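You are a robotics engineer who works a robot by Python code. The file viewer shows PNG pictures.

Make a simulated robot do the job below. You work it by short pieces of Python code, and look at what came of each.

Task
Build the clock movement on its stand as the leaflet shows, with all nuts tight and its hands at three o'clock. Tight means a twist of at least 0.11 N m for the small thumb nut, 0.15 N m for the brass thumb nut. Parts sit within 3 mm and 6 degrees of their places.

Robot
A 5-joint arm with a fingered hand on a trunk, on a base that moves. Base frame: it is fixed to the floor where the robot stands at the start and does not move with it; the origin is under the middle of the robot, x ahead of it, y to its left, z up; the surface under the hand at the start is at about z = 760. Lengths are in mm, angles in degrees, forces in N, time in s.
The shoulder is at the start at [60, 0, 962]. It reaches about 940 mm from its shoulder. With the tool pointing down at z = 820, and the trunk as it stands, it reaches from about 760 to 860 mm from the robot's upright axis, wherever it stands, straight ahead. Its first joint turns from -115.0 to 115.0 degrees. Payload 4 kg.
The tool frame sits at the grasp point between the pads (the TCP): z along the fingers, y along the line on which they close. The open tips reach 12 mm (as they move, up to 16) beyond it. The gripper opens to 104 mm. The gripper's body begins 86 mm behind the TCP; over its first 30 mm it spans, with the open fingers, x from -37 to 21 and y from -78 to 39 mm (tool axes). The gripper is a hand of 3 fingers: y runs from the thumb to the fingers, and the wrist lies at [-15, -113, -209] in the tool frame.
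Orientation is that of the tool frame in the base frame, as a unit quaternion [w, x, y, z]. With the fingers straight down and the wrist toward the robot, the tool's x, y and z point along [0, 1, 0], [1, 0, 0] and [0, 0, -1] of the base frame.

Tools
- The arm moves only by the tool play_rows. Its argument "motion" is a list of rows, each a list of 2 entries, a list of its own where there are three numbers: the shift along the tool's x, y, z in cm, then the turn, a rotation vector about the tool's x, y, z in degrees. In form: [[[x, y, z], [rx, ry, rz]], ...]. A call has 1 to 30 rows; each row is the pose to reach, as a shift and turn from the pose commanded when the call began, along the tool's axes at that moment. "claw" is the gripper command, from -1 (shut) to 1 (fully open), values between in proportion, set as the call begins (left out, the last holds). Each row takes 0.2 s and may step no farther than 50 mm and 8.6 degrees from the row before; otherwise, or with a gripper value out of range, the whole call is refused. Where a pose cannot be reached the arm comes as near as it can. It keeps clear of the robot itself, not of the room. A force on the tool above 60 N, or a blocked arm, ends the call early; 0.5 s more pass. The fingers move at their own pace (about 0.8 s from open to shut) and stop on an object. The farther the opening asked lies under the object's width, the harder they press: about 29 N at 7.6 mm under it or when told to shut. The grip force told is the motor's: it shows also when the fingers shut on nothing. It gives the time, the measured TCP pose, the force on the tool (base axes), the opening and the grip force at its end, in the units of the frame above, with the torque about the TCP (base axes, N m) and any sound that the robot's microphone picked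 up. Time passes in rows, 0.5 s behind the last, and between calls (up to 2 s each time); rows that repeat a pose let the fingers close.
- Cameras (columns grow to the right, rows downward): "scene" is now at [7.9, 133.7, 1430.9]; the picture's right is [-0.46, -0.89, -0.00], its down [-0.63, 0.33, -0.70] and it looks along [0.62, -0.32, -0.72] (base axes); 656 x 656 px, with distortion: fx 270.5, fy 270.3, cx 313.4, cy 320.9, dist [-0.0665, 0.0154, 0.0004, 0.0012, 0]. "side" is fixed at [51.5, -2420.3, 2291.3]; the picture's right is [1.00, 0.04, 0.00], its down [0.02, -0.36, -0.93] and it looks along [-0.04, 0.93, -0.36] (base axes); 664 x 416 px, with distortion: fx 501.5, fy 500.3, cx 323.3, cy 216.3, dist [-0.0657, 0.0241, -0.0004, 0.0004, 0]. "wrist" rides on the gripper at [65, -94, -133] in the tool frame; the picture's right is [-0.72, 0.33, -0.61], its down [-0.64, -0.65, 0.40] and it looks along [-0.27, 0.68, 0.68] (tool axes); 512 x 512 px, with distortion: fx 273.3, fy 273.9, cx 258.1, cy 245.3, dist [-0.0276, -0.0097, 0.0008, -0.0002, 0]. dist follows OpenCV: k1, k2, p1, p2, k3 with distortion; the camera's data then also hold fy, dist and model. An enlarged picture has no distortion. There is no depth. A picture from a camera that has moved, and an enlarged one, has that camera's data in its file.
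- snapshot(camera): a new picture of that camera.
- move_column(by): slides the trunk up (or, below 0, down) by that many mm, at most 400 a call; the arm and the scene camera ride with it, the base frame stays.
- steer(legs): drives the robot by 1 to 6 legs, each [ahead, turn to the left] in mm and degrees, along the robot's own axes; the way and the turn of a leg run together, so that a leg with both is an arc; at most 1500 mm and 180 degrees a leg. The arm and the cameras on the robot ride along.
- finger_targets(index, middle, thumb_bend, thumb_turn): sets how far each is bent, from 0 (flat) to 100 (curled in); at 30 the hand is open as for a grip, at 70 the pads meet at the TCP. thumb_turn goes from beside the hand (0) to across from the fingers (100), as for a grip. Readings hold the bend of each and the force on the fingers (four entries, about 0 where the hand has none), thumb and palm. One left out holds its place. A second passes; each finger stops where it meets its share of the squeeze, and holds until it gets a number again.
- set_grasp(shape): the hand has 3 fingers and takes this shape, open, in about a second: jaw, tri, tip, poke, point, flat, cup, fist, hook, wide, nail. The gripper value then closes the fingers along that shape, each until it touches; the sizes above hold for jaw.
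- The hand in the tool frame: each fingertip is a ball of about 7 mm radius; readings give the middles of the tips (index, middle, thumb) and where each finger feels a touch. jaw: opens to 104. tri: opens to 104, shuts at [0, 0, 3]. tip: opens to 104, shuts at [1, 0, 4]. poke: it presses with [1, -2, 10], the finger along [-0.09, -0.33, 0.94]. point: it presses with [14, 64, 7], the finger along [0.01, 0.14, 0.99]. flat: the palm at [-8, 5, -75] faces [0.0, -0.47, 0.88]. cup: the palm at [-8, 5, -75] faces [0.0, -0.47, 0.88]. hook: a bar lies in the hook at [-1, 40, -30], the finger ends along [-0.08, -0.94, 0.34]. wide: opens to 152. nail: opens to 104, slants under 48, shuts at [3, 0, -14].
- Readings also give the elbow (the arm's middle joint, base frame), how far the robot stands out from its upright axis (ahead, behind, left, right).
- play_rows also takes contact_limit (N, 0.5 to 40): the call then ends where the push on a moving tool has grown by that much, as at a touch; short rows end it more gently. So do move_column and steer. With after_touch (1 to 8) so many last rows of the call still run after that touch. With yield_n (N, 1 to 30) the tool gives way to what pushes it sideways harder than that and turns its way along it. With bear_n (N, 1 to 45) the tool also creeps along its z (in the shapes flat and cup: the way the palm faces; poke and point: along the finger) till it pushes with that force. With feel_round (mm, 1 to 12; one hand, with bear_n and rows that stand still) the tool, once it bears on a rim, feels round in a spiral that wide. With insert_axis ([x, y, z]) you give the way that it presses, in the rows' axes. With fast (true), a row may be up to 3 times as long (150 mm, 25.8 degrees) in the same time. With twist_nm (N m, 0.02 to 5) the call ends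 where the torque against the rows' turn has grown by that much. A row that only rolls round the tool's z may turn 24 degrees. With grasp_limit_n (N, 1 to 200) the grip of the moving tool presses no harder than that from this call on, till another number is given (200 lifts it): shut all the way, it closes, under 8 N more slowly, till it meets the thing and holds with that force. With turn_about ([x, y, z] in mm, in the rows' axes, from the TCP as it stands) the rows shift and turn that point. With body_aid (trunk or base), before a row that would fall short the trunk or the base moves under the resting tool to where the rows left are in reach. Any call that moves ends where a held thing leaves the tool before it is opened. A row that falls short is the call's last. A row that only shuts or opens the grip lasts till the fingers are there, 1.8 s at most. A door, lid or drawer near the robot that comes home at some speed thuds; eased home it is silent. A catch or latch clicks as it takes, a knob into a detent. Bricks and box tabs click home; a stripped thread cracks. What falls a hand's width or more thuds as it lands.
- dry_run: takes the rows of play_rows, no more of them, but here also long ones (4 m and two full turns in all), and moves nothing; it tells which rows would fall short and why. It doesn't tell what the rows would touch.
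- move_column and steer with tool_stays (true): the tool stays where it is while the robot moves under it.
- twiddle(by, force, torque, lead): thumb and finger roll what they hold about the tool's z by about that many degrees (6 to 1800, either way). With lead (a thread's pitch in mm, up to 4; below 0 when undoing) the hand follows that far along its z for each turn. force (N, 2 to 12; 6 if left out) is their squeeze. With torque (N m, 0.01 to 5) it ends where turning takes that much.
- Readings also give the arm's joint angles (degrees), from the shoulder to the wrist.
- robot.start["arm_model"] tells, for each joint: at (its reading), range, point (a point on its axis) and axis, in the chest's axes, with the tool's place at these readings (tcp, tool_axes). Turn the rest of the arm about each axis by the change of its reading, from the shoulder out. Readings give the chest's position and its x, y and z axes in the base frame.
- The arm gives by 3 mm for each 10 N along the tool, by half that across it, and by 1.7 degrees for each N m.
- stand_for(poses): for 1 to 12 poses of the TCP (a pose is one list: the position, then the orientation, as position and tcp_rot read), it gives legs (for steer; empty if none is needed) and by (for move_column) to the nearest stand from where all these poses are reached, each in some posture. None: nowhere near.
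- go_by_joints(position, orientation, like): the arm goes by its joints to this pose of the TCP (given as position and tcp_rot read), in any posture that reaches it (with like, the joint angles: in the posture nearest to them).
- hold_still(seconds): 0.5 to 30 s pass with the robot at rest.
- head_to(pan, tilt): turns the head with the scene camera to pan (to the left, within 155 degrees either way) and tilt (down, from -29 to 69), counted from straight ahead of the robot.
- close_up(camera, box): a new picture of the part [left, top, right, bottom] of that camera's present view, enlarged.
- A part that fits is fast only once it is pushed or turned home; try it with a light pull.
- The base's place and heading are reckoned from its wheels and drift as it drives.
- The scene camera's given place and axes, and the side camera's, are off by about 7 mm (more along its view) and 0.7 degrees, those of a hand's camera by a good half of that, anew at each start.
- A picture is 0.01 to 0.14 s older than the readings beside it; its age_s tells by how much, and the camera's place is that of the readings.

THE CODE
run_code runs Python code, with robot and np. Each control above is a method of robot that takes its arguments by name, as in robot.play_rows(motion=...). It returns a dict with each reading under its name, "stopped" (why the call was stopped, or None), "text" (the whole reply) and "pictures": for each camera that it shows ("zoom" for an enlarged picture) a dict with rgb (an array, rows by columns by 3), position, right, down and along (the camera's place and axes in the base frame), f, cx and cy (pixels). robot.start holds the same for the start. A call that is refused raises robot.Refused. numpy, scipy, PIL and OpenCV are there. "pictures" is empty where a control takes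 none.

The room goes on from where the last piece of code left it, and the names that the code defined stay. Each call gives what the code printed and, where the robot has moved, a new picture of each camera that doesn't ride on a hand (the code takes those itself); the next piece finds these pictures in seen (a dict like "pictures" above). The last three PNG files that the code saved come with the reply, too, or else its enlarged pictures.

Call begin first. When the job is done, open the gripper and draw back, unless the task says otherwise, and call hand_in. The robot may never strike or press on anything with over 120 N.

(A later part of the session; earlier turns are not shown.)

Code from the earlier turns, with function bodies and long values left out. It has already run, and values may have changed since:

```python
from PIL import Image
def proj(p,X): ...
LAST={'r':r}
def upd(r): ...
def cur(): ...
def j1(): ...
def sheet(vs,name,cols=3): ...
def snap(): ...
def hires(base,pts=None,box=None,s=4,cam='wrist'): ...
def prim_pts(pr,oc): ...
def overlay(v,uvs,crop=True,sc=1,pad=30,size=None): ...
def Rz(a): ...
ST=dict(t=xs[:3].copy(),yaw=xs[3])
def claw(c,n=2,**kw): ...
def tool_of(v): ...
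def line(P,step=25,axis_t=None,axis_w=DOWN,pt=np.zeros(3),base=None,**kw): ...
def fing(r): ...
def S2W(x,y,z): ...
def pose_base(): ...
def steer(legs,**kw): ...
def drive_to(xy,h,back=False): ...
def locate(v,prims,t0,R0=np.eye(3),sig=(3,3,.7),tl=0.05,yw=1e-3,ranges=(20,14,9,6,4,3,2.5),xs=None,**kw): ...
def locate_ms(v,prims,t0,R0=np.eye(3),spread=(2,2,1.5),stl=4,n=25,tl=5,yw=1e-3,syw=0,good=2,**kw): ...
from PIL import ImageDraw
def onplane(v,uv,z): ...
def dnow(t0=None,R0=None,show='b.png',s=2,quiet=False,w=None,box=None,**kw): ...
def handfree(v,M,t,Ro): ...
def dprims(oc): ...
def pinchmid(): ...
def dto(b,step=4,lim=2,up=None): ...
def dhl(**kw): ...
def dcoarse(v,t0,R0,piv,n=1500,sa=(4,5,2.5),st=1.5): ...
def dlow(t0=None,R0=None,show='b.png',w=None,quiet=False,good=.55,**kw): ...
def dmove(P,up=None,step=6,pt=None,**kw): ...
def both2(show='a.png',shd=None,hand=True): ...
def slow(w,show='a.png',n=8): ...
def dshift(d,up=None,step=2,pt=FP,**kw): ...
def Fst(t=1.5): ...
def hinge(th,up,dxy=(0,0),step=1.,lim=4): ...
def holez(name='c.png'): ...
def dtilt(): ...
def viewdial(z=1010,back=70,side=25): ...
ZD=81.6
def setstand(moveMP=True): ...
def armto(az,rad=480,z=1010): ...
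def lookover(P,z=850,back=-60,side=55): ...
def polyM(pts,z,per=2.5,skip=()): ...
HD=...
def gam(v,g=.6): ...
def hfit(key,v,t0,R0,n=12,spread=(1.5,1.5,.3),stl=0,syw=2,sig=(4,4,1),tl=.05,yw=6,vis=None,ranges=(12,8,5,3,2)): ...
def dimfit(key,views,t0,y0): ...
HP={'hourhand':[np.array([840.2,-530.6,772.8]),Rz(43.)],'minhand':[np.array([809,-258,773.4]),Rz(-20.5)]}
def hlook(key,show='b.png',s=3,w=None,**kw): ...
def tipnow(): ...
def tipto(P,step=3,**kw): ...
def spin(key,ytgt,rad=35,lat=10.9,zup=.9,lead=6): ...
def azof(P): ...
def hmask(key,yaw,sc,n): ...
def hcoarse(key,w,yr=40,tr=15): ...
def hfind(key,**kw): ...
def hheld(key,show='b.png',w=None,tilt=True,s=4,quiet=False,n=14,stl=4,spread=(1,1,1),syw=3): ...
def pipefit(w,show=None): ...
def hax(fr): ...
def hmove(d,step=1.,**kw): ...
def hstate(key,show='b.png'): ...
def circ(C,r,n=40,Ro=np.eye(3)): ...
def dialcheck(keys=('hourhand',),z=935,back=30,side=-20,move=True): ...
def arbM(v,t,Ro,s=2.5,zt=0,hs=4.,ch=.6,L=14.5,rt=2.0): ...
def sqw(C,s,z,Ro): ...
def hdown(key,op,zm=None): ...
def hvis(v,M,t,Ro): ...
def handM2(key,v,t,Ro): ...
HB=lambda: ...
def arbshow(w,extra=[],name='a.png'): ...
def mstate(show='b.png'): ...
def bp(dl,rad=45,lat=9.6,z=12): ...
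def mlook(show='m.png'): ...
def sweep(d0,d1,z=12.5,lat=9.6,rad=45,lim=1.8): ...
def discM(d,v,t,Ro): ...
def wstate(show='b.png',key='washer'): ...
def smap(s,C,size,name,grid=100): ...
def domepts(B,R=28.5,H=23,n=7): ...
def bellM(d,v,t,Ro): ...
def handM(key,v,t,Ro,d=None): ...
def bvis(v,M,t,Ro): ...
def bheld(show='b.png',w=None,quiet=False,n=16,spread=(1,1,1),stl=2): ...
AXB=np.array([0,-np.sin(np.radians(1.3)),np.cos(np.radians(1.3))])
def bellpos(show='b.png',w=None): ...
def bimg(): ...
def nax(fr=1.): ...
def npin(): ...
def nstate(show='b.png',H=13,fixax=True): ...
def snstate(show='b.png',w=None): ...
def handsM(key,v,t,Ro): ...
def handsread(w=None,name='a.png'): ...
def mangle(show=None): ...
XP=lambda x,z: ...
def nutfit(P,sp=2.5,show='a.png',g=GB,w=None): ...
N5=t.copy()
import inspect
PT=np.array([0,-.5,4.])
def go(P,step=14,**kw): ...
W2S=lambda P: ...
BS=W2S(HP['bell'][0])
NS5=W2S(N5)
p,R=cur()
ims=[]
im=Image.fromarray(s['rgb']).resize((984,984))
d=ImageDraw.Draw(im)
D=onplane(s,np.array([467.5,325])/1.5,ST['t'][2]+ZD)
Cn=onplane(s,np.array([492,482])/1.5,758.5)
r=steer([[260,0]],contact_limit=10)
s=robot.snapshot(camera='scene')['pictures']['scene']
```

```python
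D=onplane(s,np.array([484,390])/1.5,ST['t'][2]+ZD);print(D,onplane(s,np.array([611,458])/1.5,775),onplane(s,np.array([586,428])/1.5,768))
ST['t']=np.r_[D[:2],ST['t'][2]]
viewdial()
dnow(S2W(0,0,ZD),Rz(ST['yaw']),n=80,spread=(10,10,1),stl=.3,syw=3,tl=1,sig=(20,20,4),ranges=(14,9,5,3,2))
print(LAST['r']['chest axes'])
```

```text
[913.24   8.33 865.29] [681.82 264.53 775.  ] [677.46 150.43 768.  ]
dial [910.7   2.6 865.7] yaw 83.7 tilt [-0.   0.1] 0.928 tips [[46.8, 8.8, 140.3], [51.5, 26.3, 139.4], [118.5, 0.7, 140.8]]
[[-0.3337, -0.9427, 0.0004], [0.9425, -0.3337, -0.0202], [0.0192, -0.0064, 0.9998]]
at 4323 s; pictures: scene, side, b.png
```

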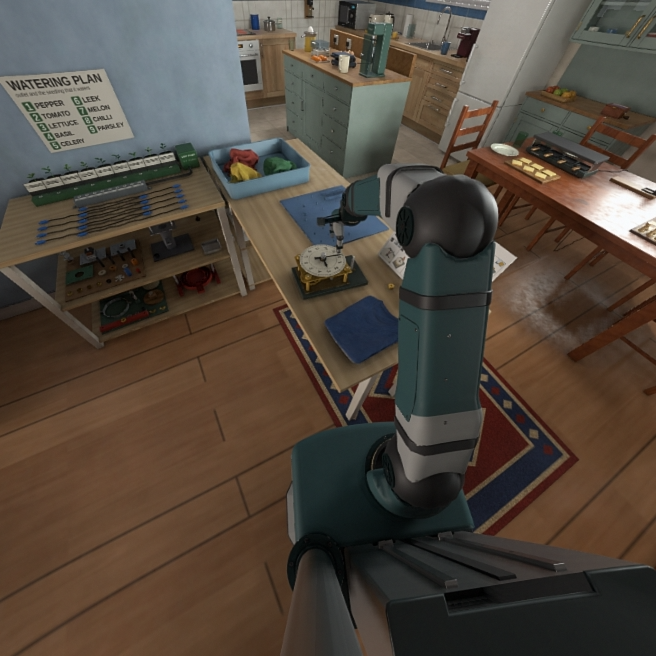

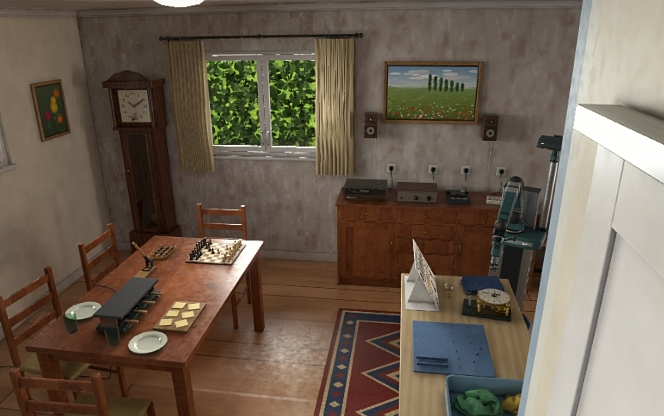

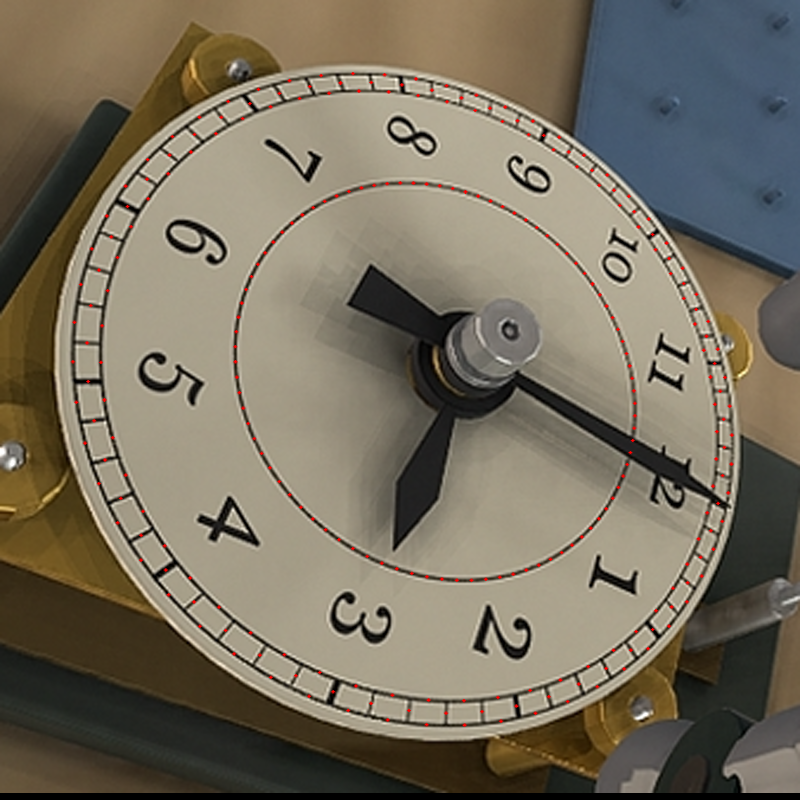

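```python
setstand()
armto(252,470,1060)
steer([[-230,0]])
drive_to((1072,925),252)
r=steer([[195,0]],contact_limit=10);print(pose_base(),j1(),r['chest axes'])
s=robot.snapshot(camera='scene')['pictures']['scene']
im=Image.fromarray(s['rgb']).resize((984,984));d=ImageDraw.Draw(im)
for P in (S2W(0,0,ZD),S2W(*BS),S2W(*NS5)):
    u=proj(s,np.array(P,float))*1.5;d.ellipse([u[0]-2,u[1]-2,u[0]+2,u[1]+2],fill='lime')
im.save('a.png')
```

```text
stand [910.7   2.6 784.1] 83.71 shift [-2.6 -5.7  0.4] -0.14
base [1072.1  920.7 -109.1]
[1011.1  733.1 -109.3] [1003.32  665.19 1099.8 ] [[-0.3267, -0.9451, -0.0001], [0.945, -0.3266, -0.0203], [0.0191, -0.0067, 0.9998]]
at 4338 s; pictures: scene, side, a.png
```

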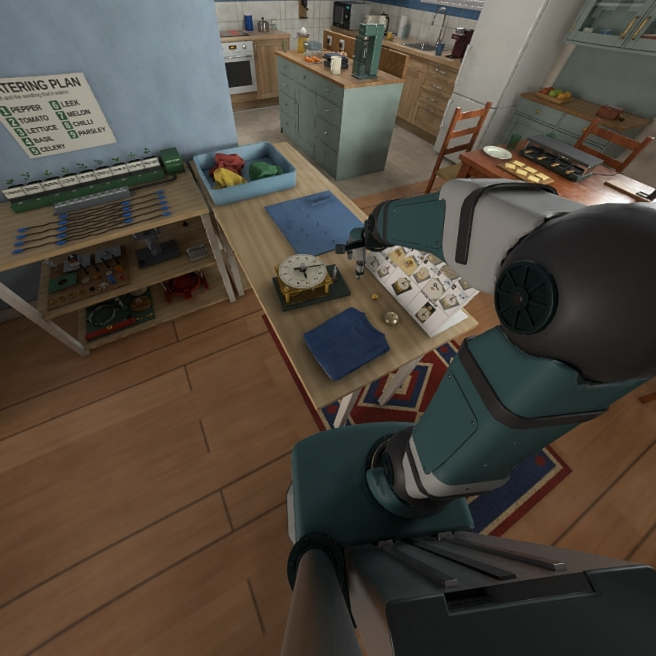

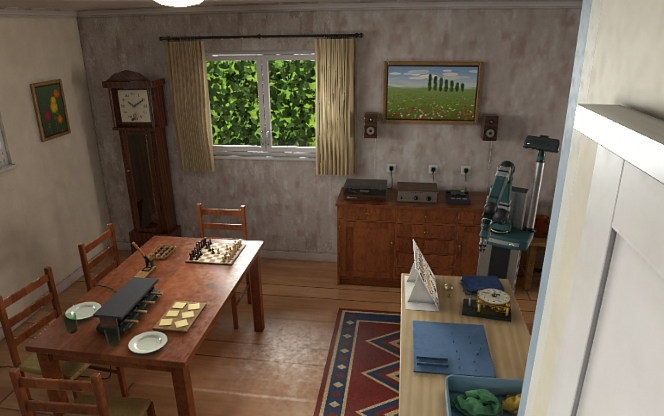

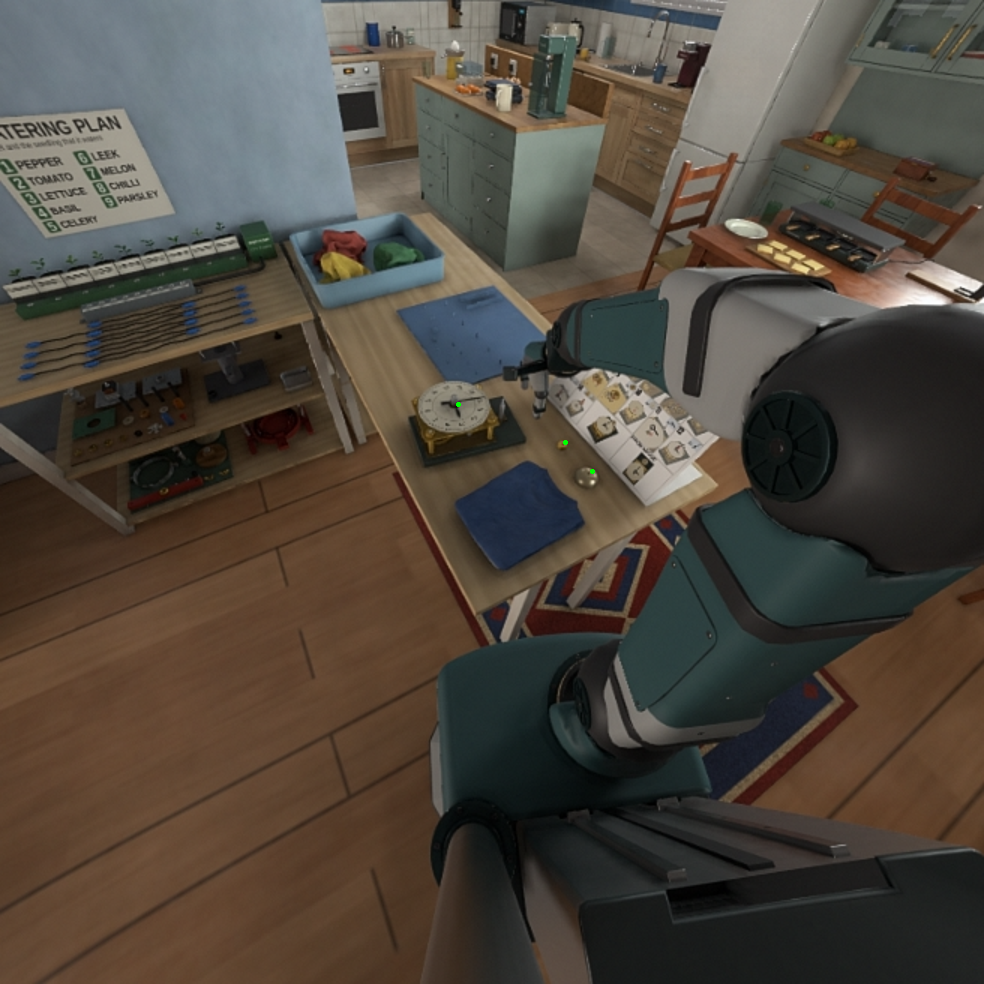

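```python
viewdial()
dnow(S2W(0,0,ZD),Rz(ST['yaw']),n=60,spread=(8,8,1),stl=.3,syw=2,tl=1,sig=(20,20,4),ranges=(14,9,5,3,2));setstand()
PO=S2W(0.1,126.4,66);print(PO,azof(PO),np.linalg.norm(PO[:2]-j1()[:2]))
line([PO[0],PO[1],1000],step=20)
line([PO[0],PO[1],905],step=12,axis_t=AXB,contact_limit=3)
w=snap();Image.fromarray(w['rgb']).resize((900,900)).save('a.png')
a=np.linspace(0,2*np.pi,16,endpoint=False)
def ring(P,r): return np.array(P)+np.c_[r*np.cos(a),r*np.sin(a),0*a]
v=hires(w,[PO+[a_,b,c] for a_ in(-15,15) for b in(-15,15) for c in(-40,5)],s=6)
Image.fromarray(overlay(gam(v,.7),[proj(v,ring(PO,1.5)),proj(v,ring(PO-[0,0,17],6))],size=800,crop=False)).save('c.png')
```

```text
dial [920.4  -2.4 866.3] yaw 84.2 tilt [-0.1  0.1] 0.944 tips [[41.7, 29.9, 142.3], [44.7, 47.8, 141.4], [113.9, 28.7, 142.5]]
stand [920.4  -2.4 784.7] 84.17 shift [ 9.8 -5.   0.6] 0.47
[794.69  10.51 850.74] 252.32127963876474 687.6546325795471
at 4346 s; pictures: scene, side, b.png, a.png, c.png
```

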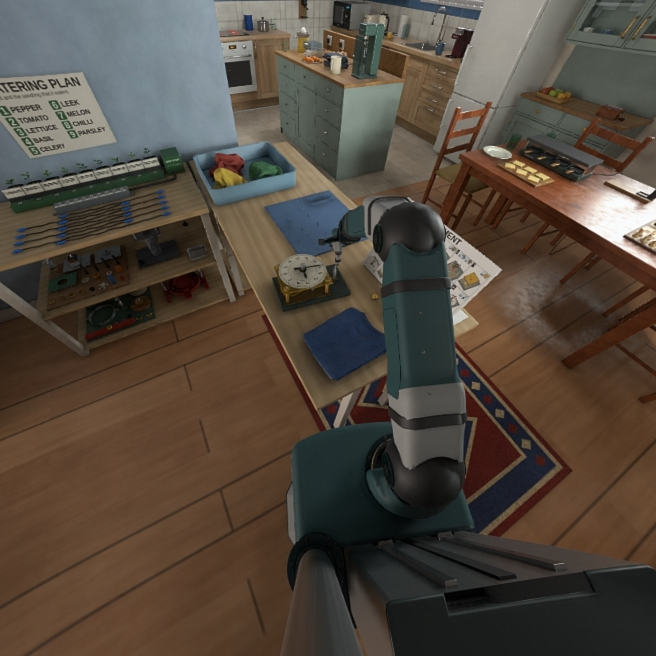

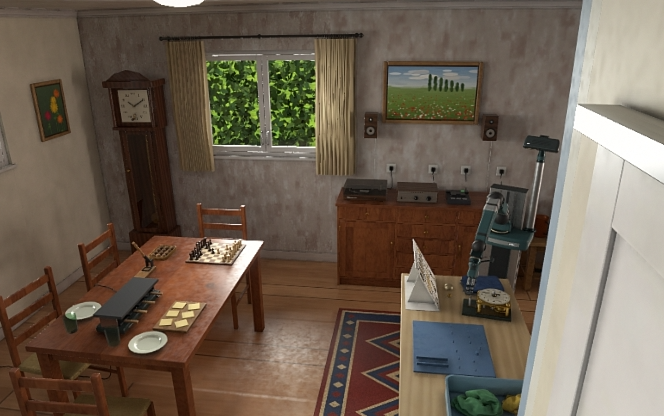

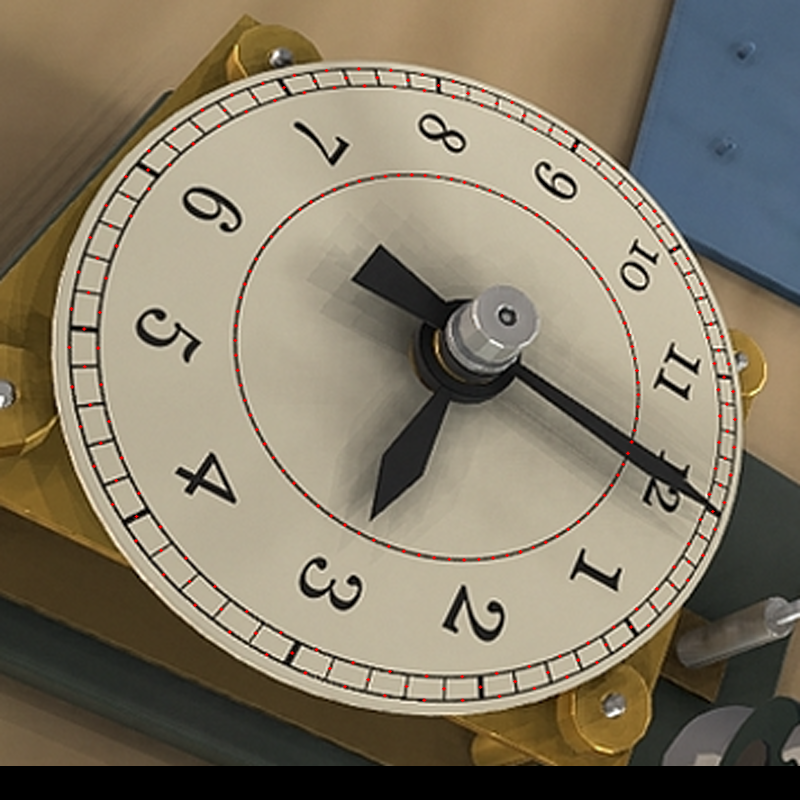

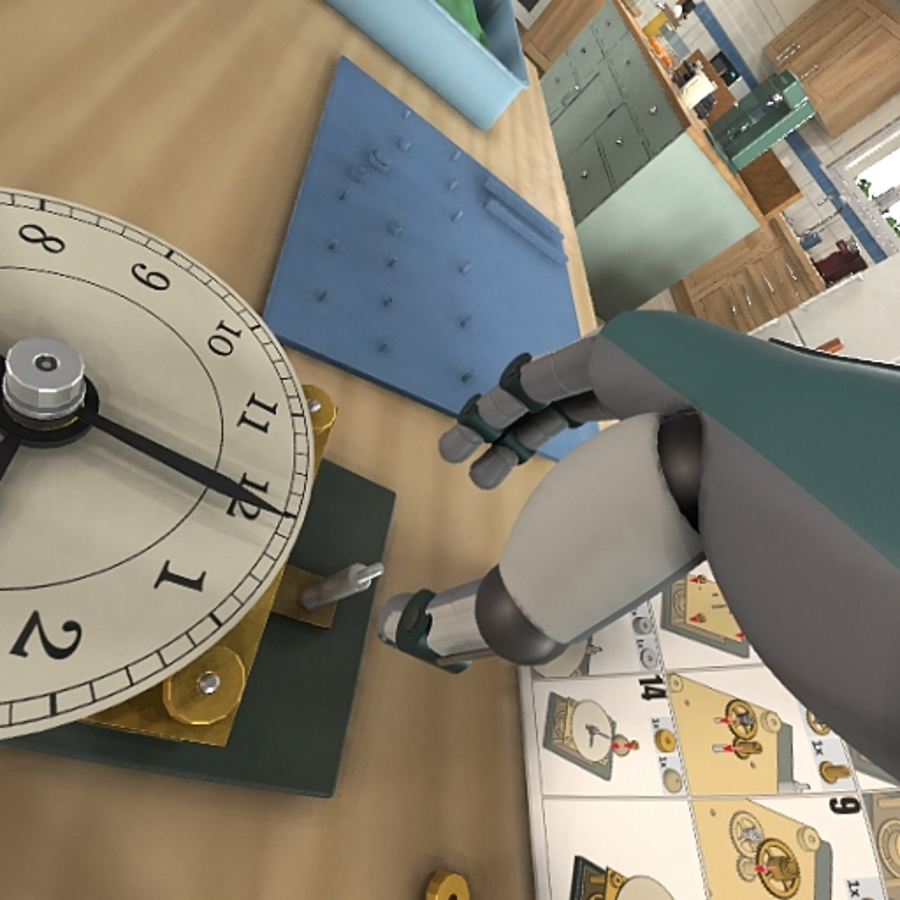

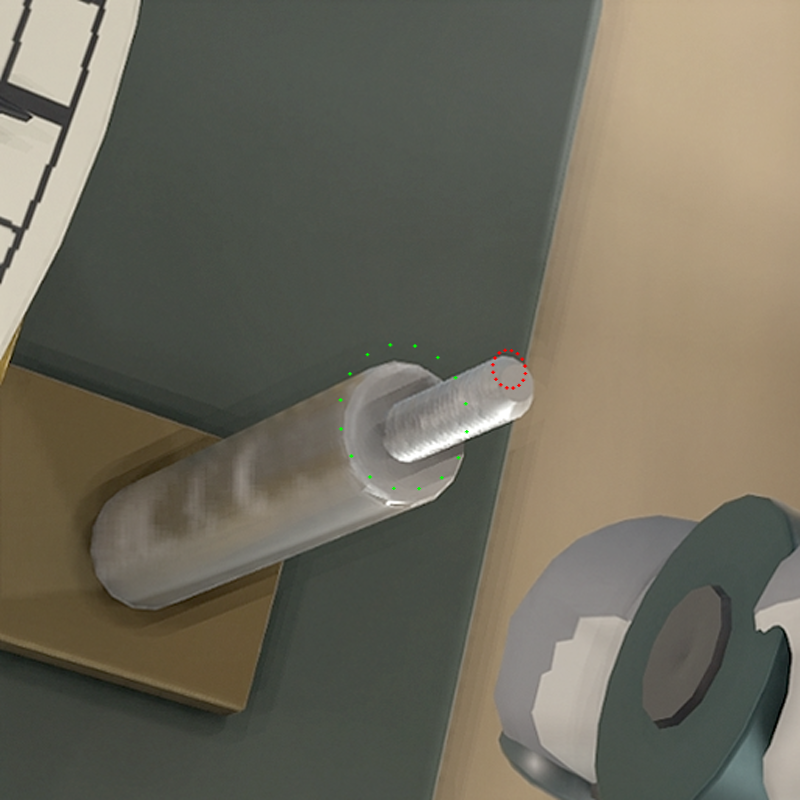

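```python
claw(48/52-1,2,grasp_limit_n=200)
VW=[(w,v)];ims=[]
for z,dx in((875,0),(855,0),(841,0),(826,0)):
    r=line([PO[0]+dx,PO[1]+1,z],step=5,axis_t=AXB,contact_limit=2.5)
    w=snap();v=hires(w,[PO+[a_,b,c] for a_ in(-10,10) for b in(-10,10) for c in(-22,5)],s=6);VW.append((w,v))
    ims.append(overlay(gam(v,.8),[proj(v,ring(PO,1.5)),proj(v,ring(PO-[0,0,17],6))],size=500,crop=False));print(r['position'],r['ft_force'],r['finger forces'],r['stopped'])
    if r['stopped']: break
Image.fromarray(w['rgb']).resize((900,900)).save('a.png')
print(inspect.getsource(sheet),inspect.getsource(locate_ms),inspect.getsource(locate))
sheet(ims,'b.png')
```

```text
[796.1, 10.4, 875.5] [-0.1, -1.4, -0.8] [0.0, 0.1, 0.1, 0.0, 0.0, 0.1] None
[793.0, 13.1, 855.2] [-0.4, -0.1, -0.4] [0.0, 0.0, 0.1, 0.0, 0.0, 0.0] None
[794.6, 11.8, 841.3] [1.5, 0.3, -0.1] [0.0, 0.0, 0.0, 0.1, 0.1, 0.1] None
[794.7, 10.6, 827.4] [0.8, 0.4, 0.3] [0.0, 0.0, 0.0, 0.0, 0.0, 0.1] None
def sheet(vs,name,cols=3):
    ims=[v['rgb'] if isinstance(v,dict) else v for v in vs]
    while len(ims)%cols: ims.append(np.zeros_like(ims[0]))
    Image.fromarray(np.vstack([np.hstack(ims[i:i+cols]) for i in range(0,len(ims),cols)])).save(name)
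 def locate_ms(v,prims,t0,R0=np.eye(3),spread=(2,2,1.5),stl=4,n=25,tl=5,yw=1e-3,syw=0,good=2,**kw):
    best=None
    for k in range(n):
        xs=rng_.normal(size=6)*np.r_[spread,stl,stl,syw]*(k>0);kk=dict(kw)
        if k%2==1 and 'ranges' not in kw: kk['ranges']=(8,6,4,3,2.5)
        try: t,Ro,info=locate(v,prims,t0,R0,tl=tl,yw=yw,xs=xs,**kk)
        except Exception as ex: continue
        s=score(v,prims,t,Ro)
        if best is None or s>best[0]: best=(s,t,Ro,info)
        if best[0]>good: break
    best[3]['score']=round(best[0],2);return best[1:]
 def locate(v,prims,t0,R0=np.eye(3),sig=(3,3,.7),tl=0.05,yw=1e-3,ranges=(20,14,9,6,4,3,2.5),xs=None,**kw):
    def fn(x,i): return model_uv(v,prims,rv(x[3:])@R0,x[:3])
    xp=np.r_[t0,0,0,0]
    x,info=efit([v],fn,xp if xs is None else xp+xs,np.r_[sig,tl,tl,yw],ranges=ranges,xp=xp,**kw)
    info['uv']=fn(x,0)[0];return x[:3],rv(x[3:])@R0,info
at 4352 s; pictures: scene, side, a.png, b.png
```

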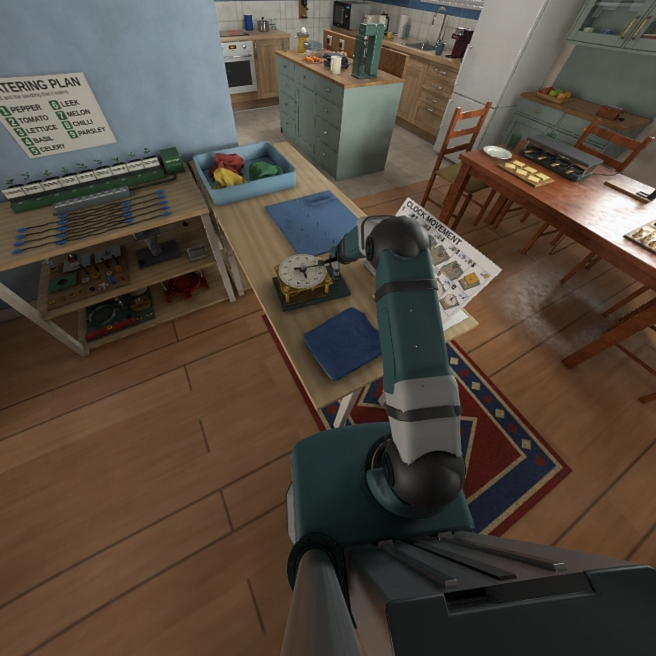

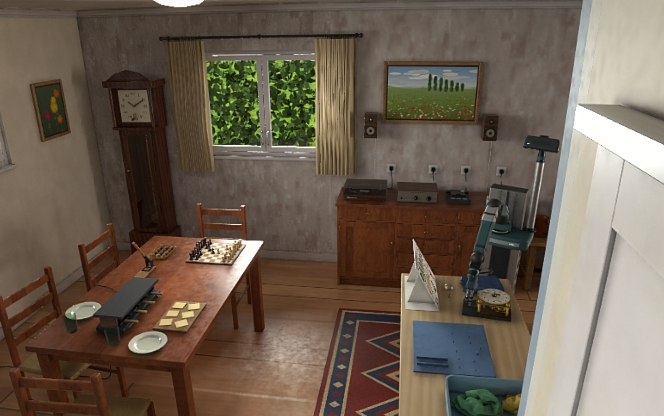

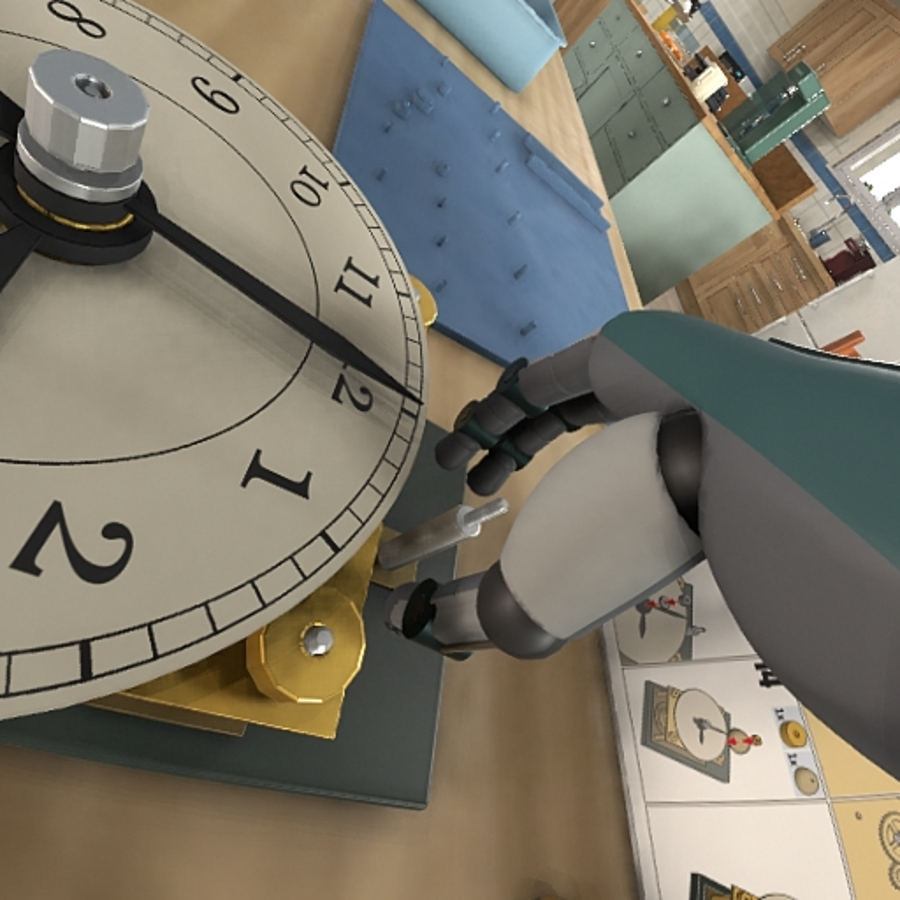

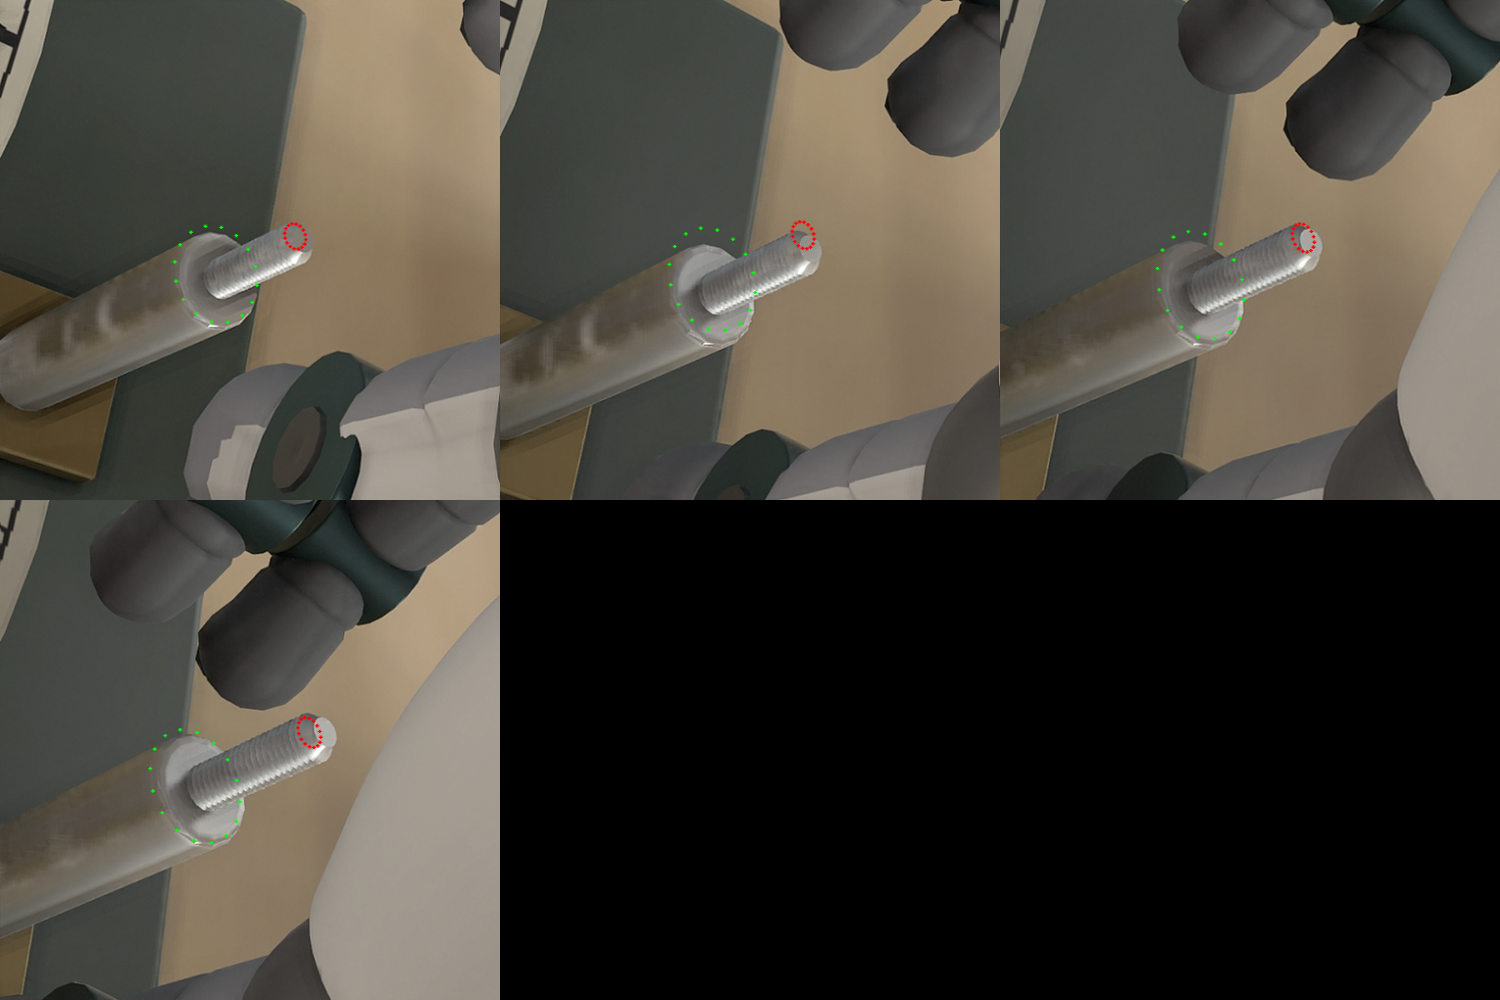

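```python
line([PO[0],PO[1]+1,905],step=10,axis_t=AXB,contact_limit=3)
print({k:(v if not hasattr(v,'shape') else v.shape) for k,v in HD['bell'].items()}.keys())
```

```text
dict_keys(['R', 'h', 'sk', 'ri', 'pts', 'th'])
at 4356 s; pictures: scene, side
```

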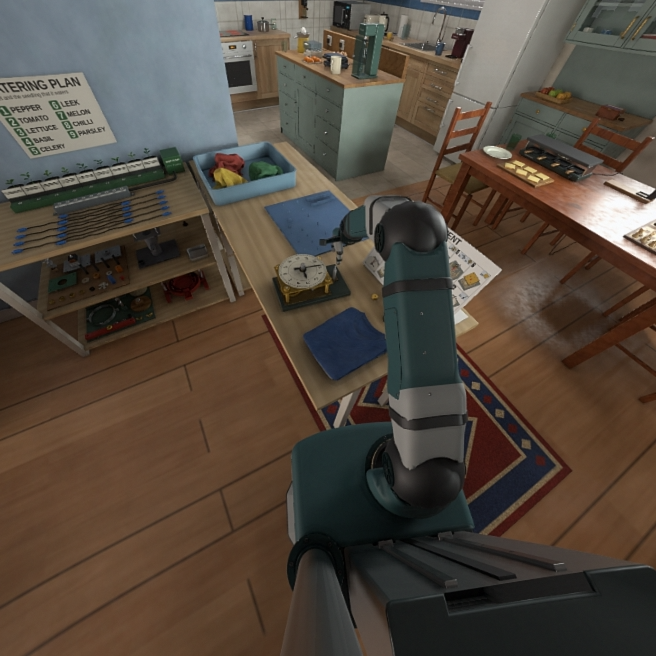

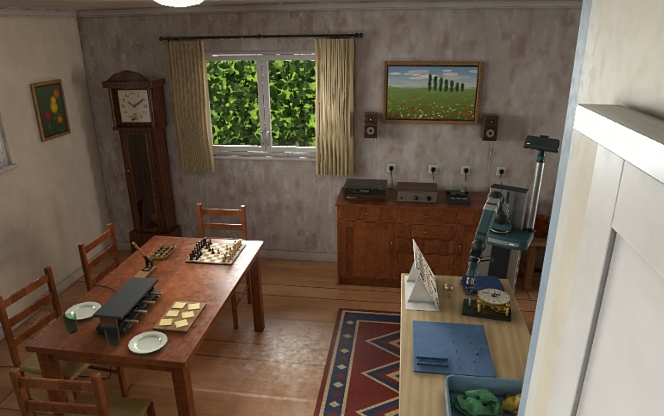

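```python
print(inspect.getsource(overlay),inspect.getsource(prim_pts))
TOP=[(513,374),(297,239),(308,241),(309,239),(325,232)];SH=[(404,433),(216,280),(212,296),(202,295),(202,290)]
for (w_,v_),tp,sh,sz in zip(VW,TOP,SH,(800,500,500,500,500)):
    k=max(v_['rgb'].shape[:2])/sz
    p,R=tool_of(w_)
    A=onplane(v_,np.array(tp)*k,851.7);B=onplane(v_,np.array(sh)*k,833.7)
    print(v_['rgb'].shape,proj(v_,PO)/k,A.round(1),B.round(1),'in tool',(R.T@(A-p)).round(1))
```

```text
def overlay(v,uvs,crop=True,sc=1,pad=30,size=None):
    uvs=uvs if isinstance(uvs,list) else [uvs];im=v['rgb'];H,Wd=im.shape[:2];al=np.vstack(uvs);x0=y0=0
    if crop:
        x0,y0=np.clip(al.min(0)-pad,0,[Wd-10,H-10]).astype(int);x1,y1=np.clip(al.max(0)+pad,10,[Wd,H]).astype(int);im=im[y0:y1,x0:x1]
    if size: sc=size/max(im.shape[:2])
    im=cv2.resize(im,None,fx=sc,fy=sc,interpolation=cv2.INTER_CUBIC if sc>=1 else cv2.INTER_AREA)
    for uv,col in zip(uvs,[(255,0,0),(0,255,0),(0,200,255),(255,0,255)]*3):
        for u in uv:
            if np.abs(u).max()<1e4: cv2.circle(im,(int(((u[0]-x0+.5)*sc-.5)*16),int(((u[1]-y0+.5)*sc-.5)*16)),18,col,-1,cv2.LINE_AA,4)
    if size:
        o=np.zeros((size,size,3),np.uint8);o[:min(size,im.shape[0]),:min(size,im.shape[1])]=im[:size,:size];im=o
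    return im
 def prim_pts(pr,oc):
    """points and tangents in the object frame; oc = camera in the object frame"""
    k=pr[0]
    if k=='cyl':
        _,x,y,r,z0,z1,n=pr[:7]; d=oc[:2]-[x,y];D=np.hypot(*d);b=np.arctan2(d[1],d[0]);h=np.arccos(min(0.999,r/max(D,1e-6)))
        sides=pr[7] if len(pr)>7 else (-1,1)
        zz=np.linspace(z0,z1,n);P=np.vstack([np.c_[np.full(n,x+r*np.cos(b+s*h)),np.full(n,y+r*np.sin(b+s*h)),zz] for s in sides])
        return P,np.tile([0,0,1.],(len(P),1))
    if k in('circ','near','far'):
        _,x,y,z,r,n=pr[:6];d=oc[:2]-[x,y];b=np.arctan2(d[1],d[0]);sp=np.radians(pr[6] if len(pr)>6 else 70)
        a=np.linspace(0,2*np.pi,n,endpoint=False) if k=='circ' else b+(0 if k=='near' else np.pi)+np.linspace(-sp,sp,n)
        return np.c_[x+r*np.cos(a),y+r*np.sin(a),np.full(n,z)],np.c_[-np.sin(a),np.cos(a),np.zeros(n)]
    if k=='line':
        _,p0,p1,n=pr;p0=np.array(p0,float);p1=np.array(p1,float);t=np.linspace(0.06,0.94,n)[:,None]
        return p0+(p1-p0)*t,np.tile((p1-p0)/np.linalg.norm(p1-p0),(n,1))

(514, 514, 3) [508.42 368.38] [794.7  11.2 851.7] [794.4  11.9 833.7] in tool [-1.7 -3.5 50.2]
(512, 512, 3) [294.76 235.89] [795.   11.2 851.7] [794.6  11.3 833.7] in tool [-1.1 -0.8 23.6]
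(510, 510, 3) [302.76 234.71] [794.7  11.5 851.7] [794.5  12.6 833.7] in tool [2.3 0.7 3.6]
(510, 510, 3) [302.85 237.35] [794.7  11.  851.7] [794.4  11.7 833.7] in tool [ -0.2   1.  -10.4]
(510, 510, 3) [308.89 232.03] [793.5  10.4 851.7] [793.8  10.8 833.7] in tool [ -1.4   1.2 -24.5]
at 4356 s; pictures: none, as the robot has not moved
```

```python
PO=np.array([794.5,11.4,851.6])
B=S2W(*BS);N5=S2W(*NS5);print(B,N5,azof(B),np.linalg.norm(B[:2]-j1()[:2]))
line([760,120,905],step=20,axis_t=AXB)
claw(60/52-1,2)
line([B[0],B[1],880],step=20,axis_t=AXB)
line([B[0],B[1],825],step=10,axis_t=AXB,contact_limit=3)
HP['bell']=[B.copy(),np.eye(3)]
w=snap();Image.fromarray(w['rgb']).resize((900,900)).save('b.png')
for k in range(3): e=bellpos('a.png',w=w)
```

```text
[680.96 249.43 783.37] [684.9  139.64 771.4 ] 232.20086328534245 526.2916194755505
bell [683.1 252.1 783.4] in tool [-0.3 -3.4 42.7] 0.273
bell [683.7 252.1 783.2] in tool [ 0.2 -3.9 42.9] 0.356
bell [683.6 252.1 783.1] in tool [ 0.1 -3.8 43. ] 0.33
at 4363 s; pictures: scene, side, b.png, a.png
```

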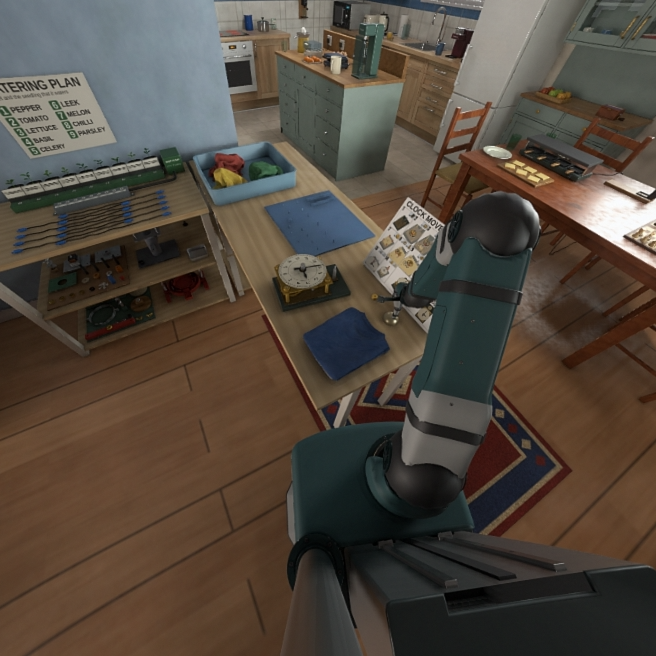

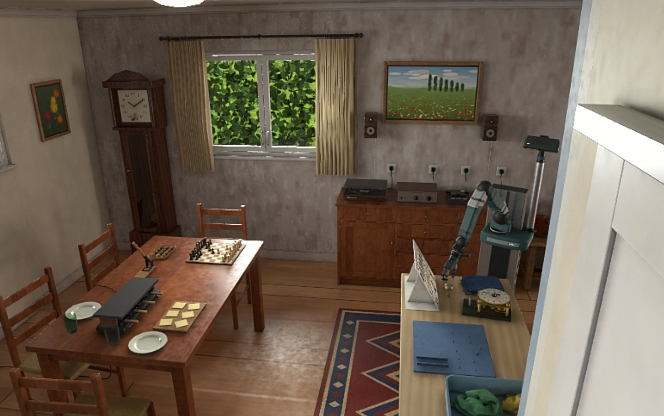

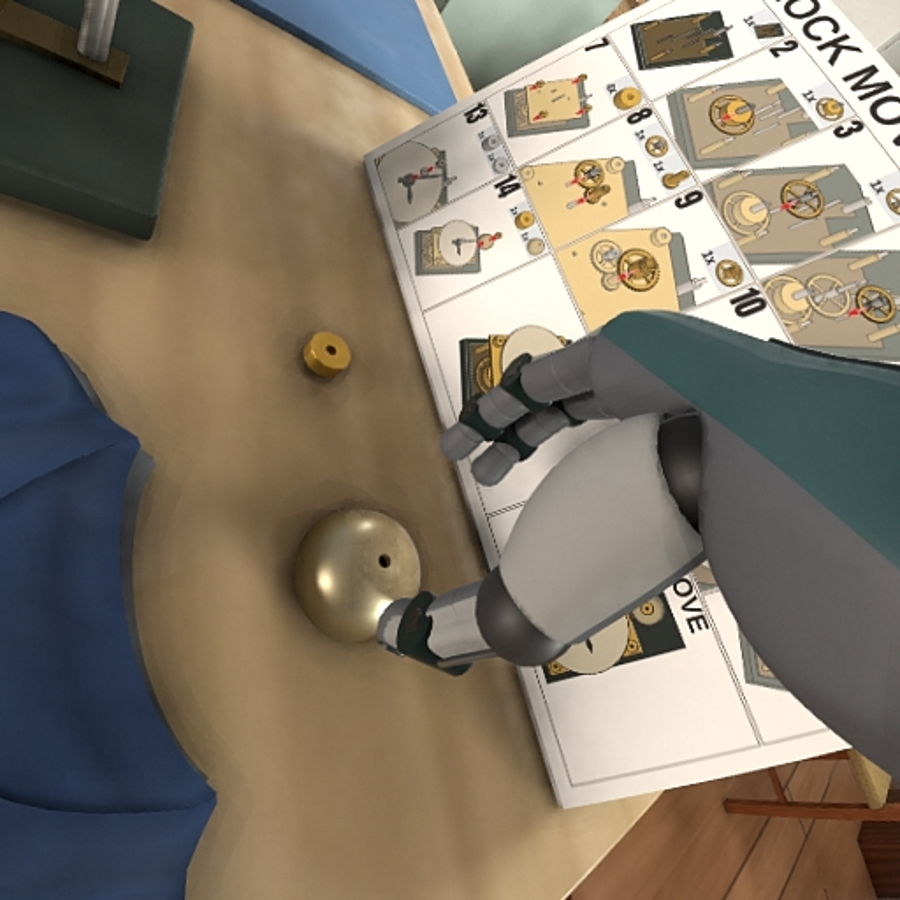

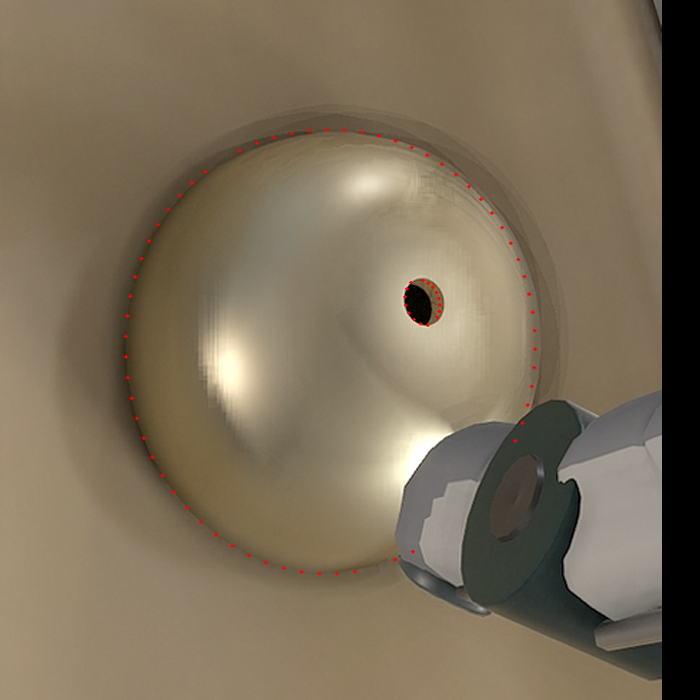

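```python
def holefit(w,t0,sp=2.5,r=3.1,show=None):
    v=hires(w,[t0+[a,b,c] for a in(-8,8) for b in(-8,8) for c in(-3,3)],s=6);v=gam(v,.8)
    t,Ro,info=locate_ms(v,[('circ',0,0,0,r,24)],t0,n=40,stl=0,tl=.05,spread=(sp,sp,.05),sig=(6,6,.1),ranges=(12,8,5,3,2))
    if show: Image.fromarray(overlay(v,info['uv'],size=600,crop=False)).save(show)
    return t,info,v
B=HP['bell'][0].copy()
line([B[0],B[1],797],axis_t=AXB,pt=PT,step=8,contact_limit=3)
e=bellpos('a.png');B=HP['bell'][0].copy()
line([B[0],B[1],774],axis_t=AXB,pt=PT,step=5,contact_limit=2.5)
r=line([B[0],B[1],762],axis_t=AXB,pt=PT,step=1.2,contact_limit=2);fing(r)
p,R=cur();print('tips world',(p+np.array(r['fingertips'])@R.T).round(1))
w=snap();e=bellpos('b.png',w=w);t,info,v=holefit(w,B+[0,0,.5],show='c.png');p,R=tool_of(w);print('hole',t.round(1),(R.T@(t-p)).round(1),info['score'])
```

```text
bell [683.7 252.1 783.2] in tool [-0.2 -2.4 17.1] 0.319
STOP: stopped in row 9: the force on the tool changed by as much as was asked; the commanded pose now lies on the row's line, as far along as the tool got
  w 60.4 gf 0.0 ff [0.1, 0.0, 0.1, 0.0, 0.1, 0.0] tips [[8.7, 37.0, 4.1], [-8.5, 36.5, 4.4], [-0.1, -38.3, 2.6]] F [0.1, -0.3, 0.5] M [-0.02, 0.02, 0.0] []
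tips world [[666.9 217.8 769.7]
 [654.  229.3 769.4]
 [708.7 281.1 769.4]]
bell [682.4 251.6 783.5] in tool [ -0.9   1.8 -10.5] 0.341
hole [682.9 251.6 783.7] [ -0.6   1.5 -10.7] 0.46
at 4368 s; pictures: scene, side, a.png, b.png, c.png
```

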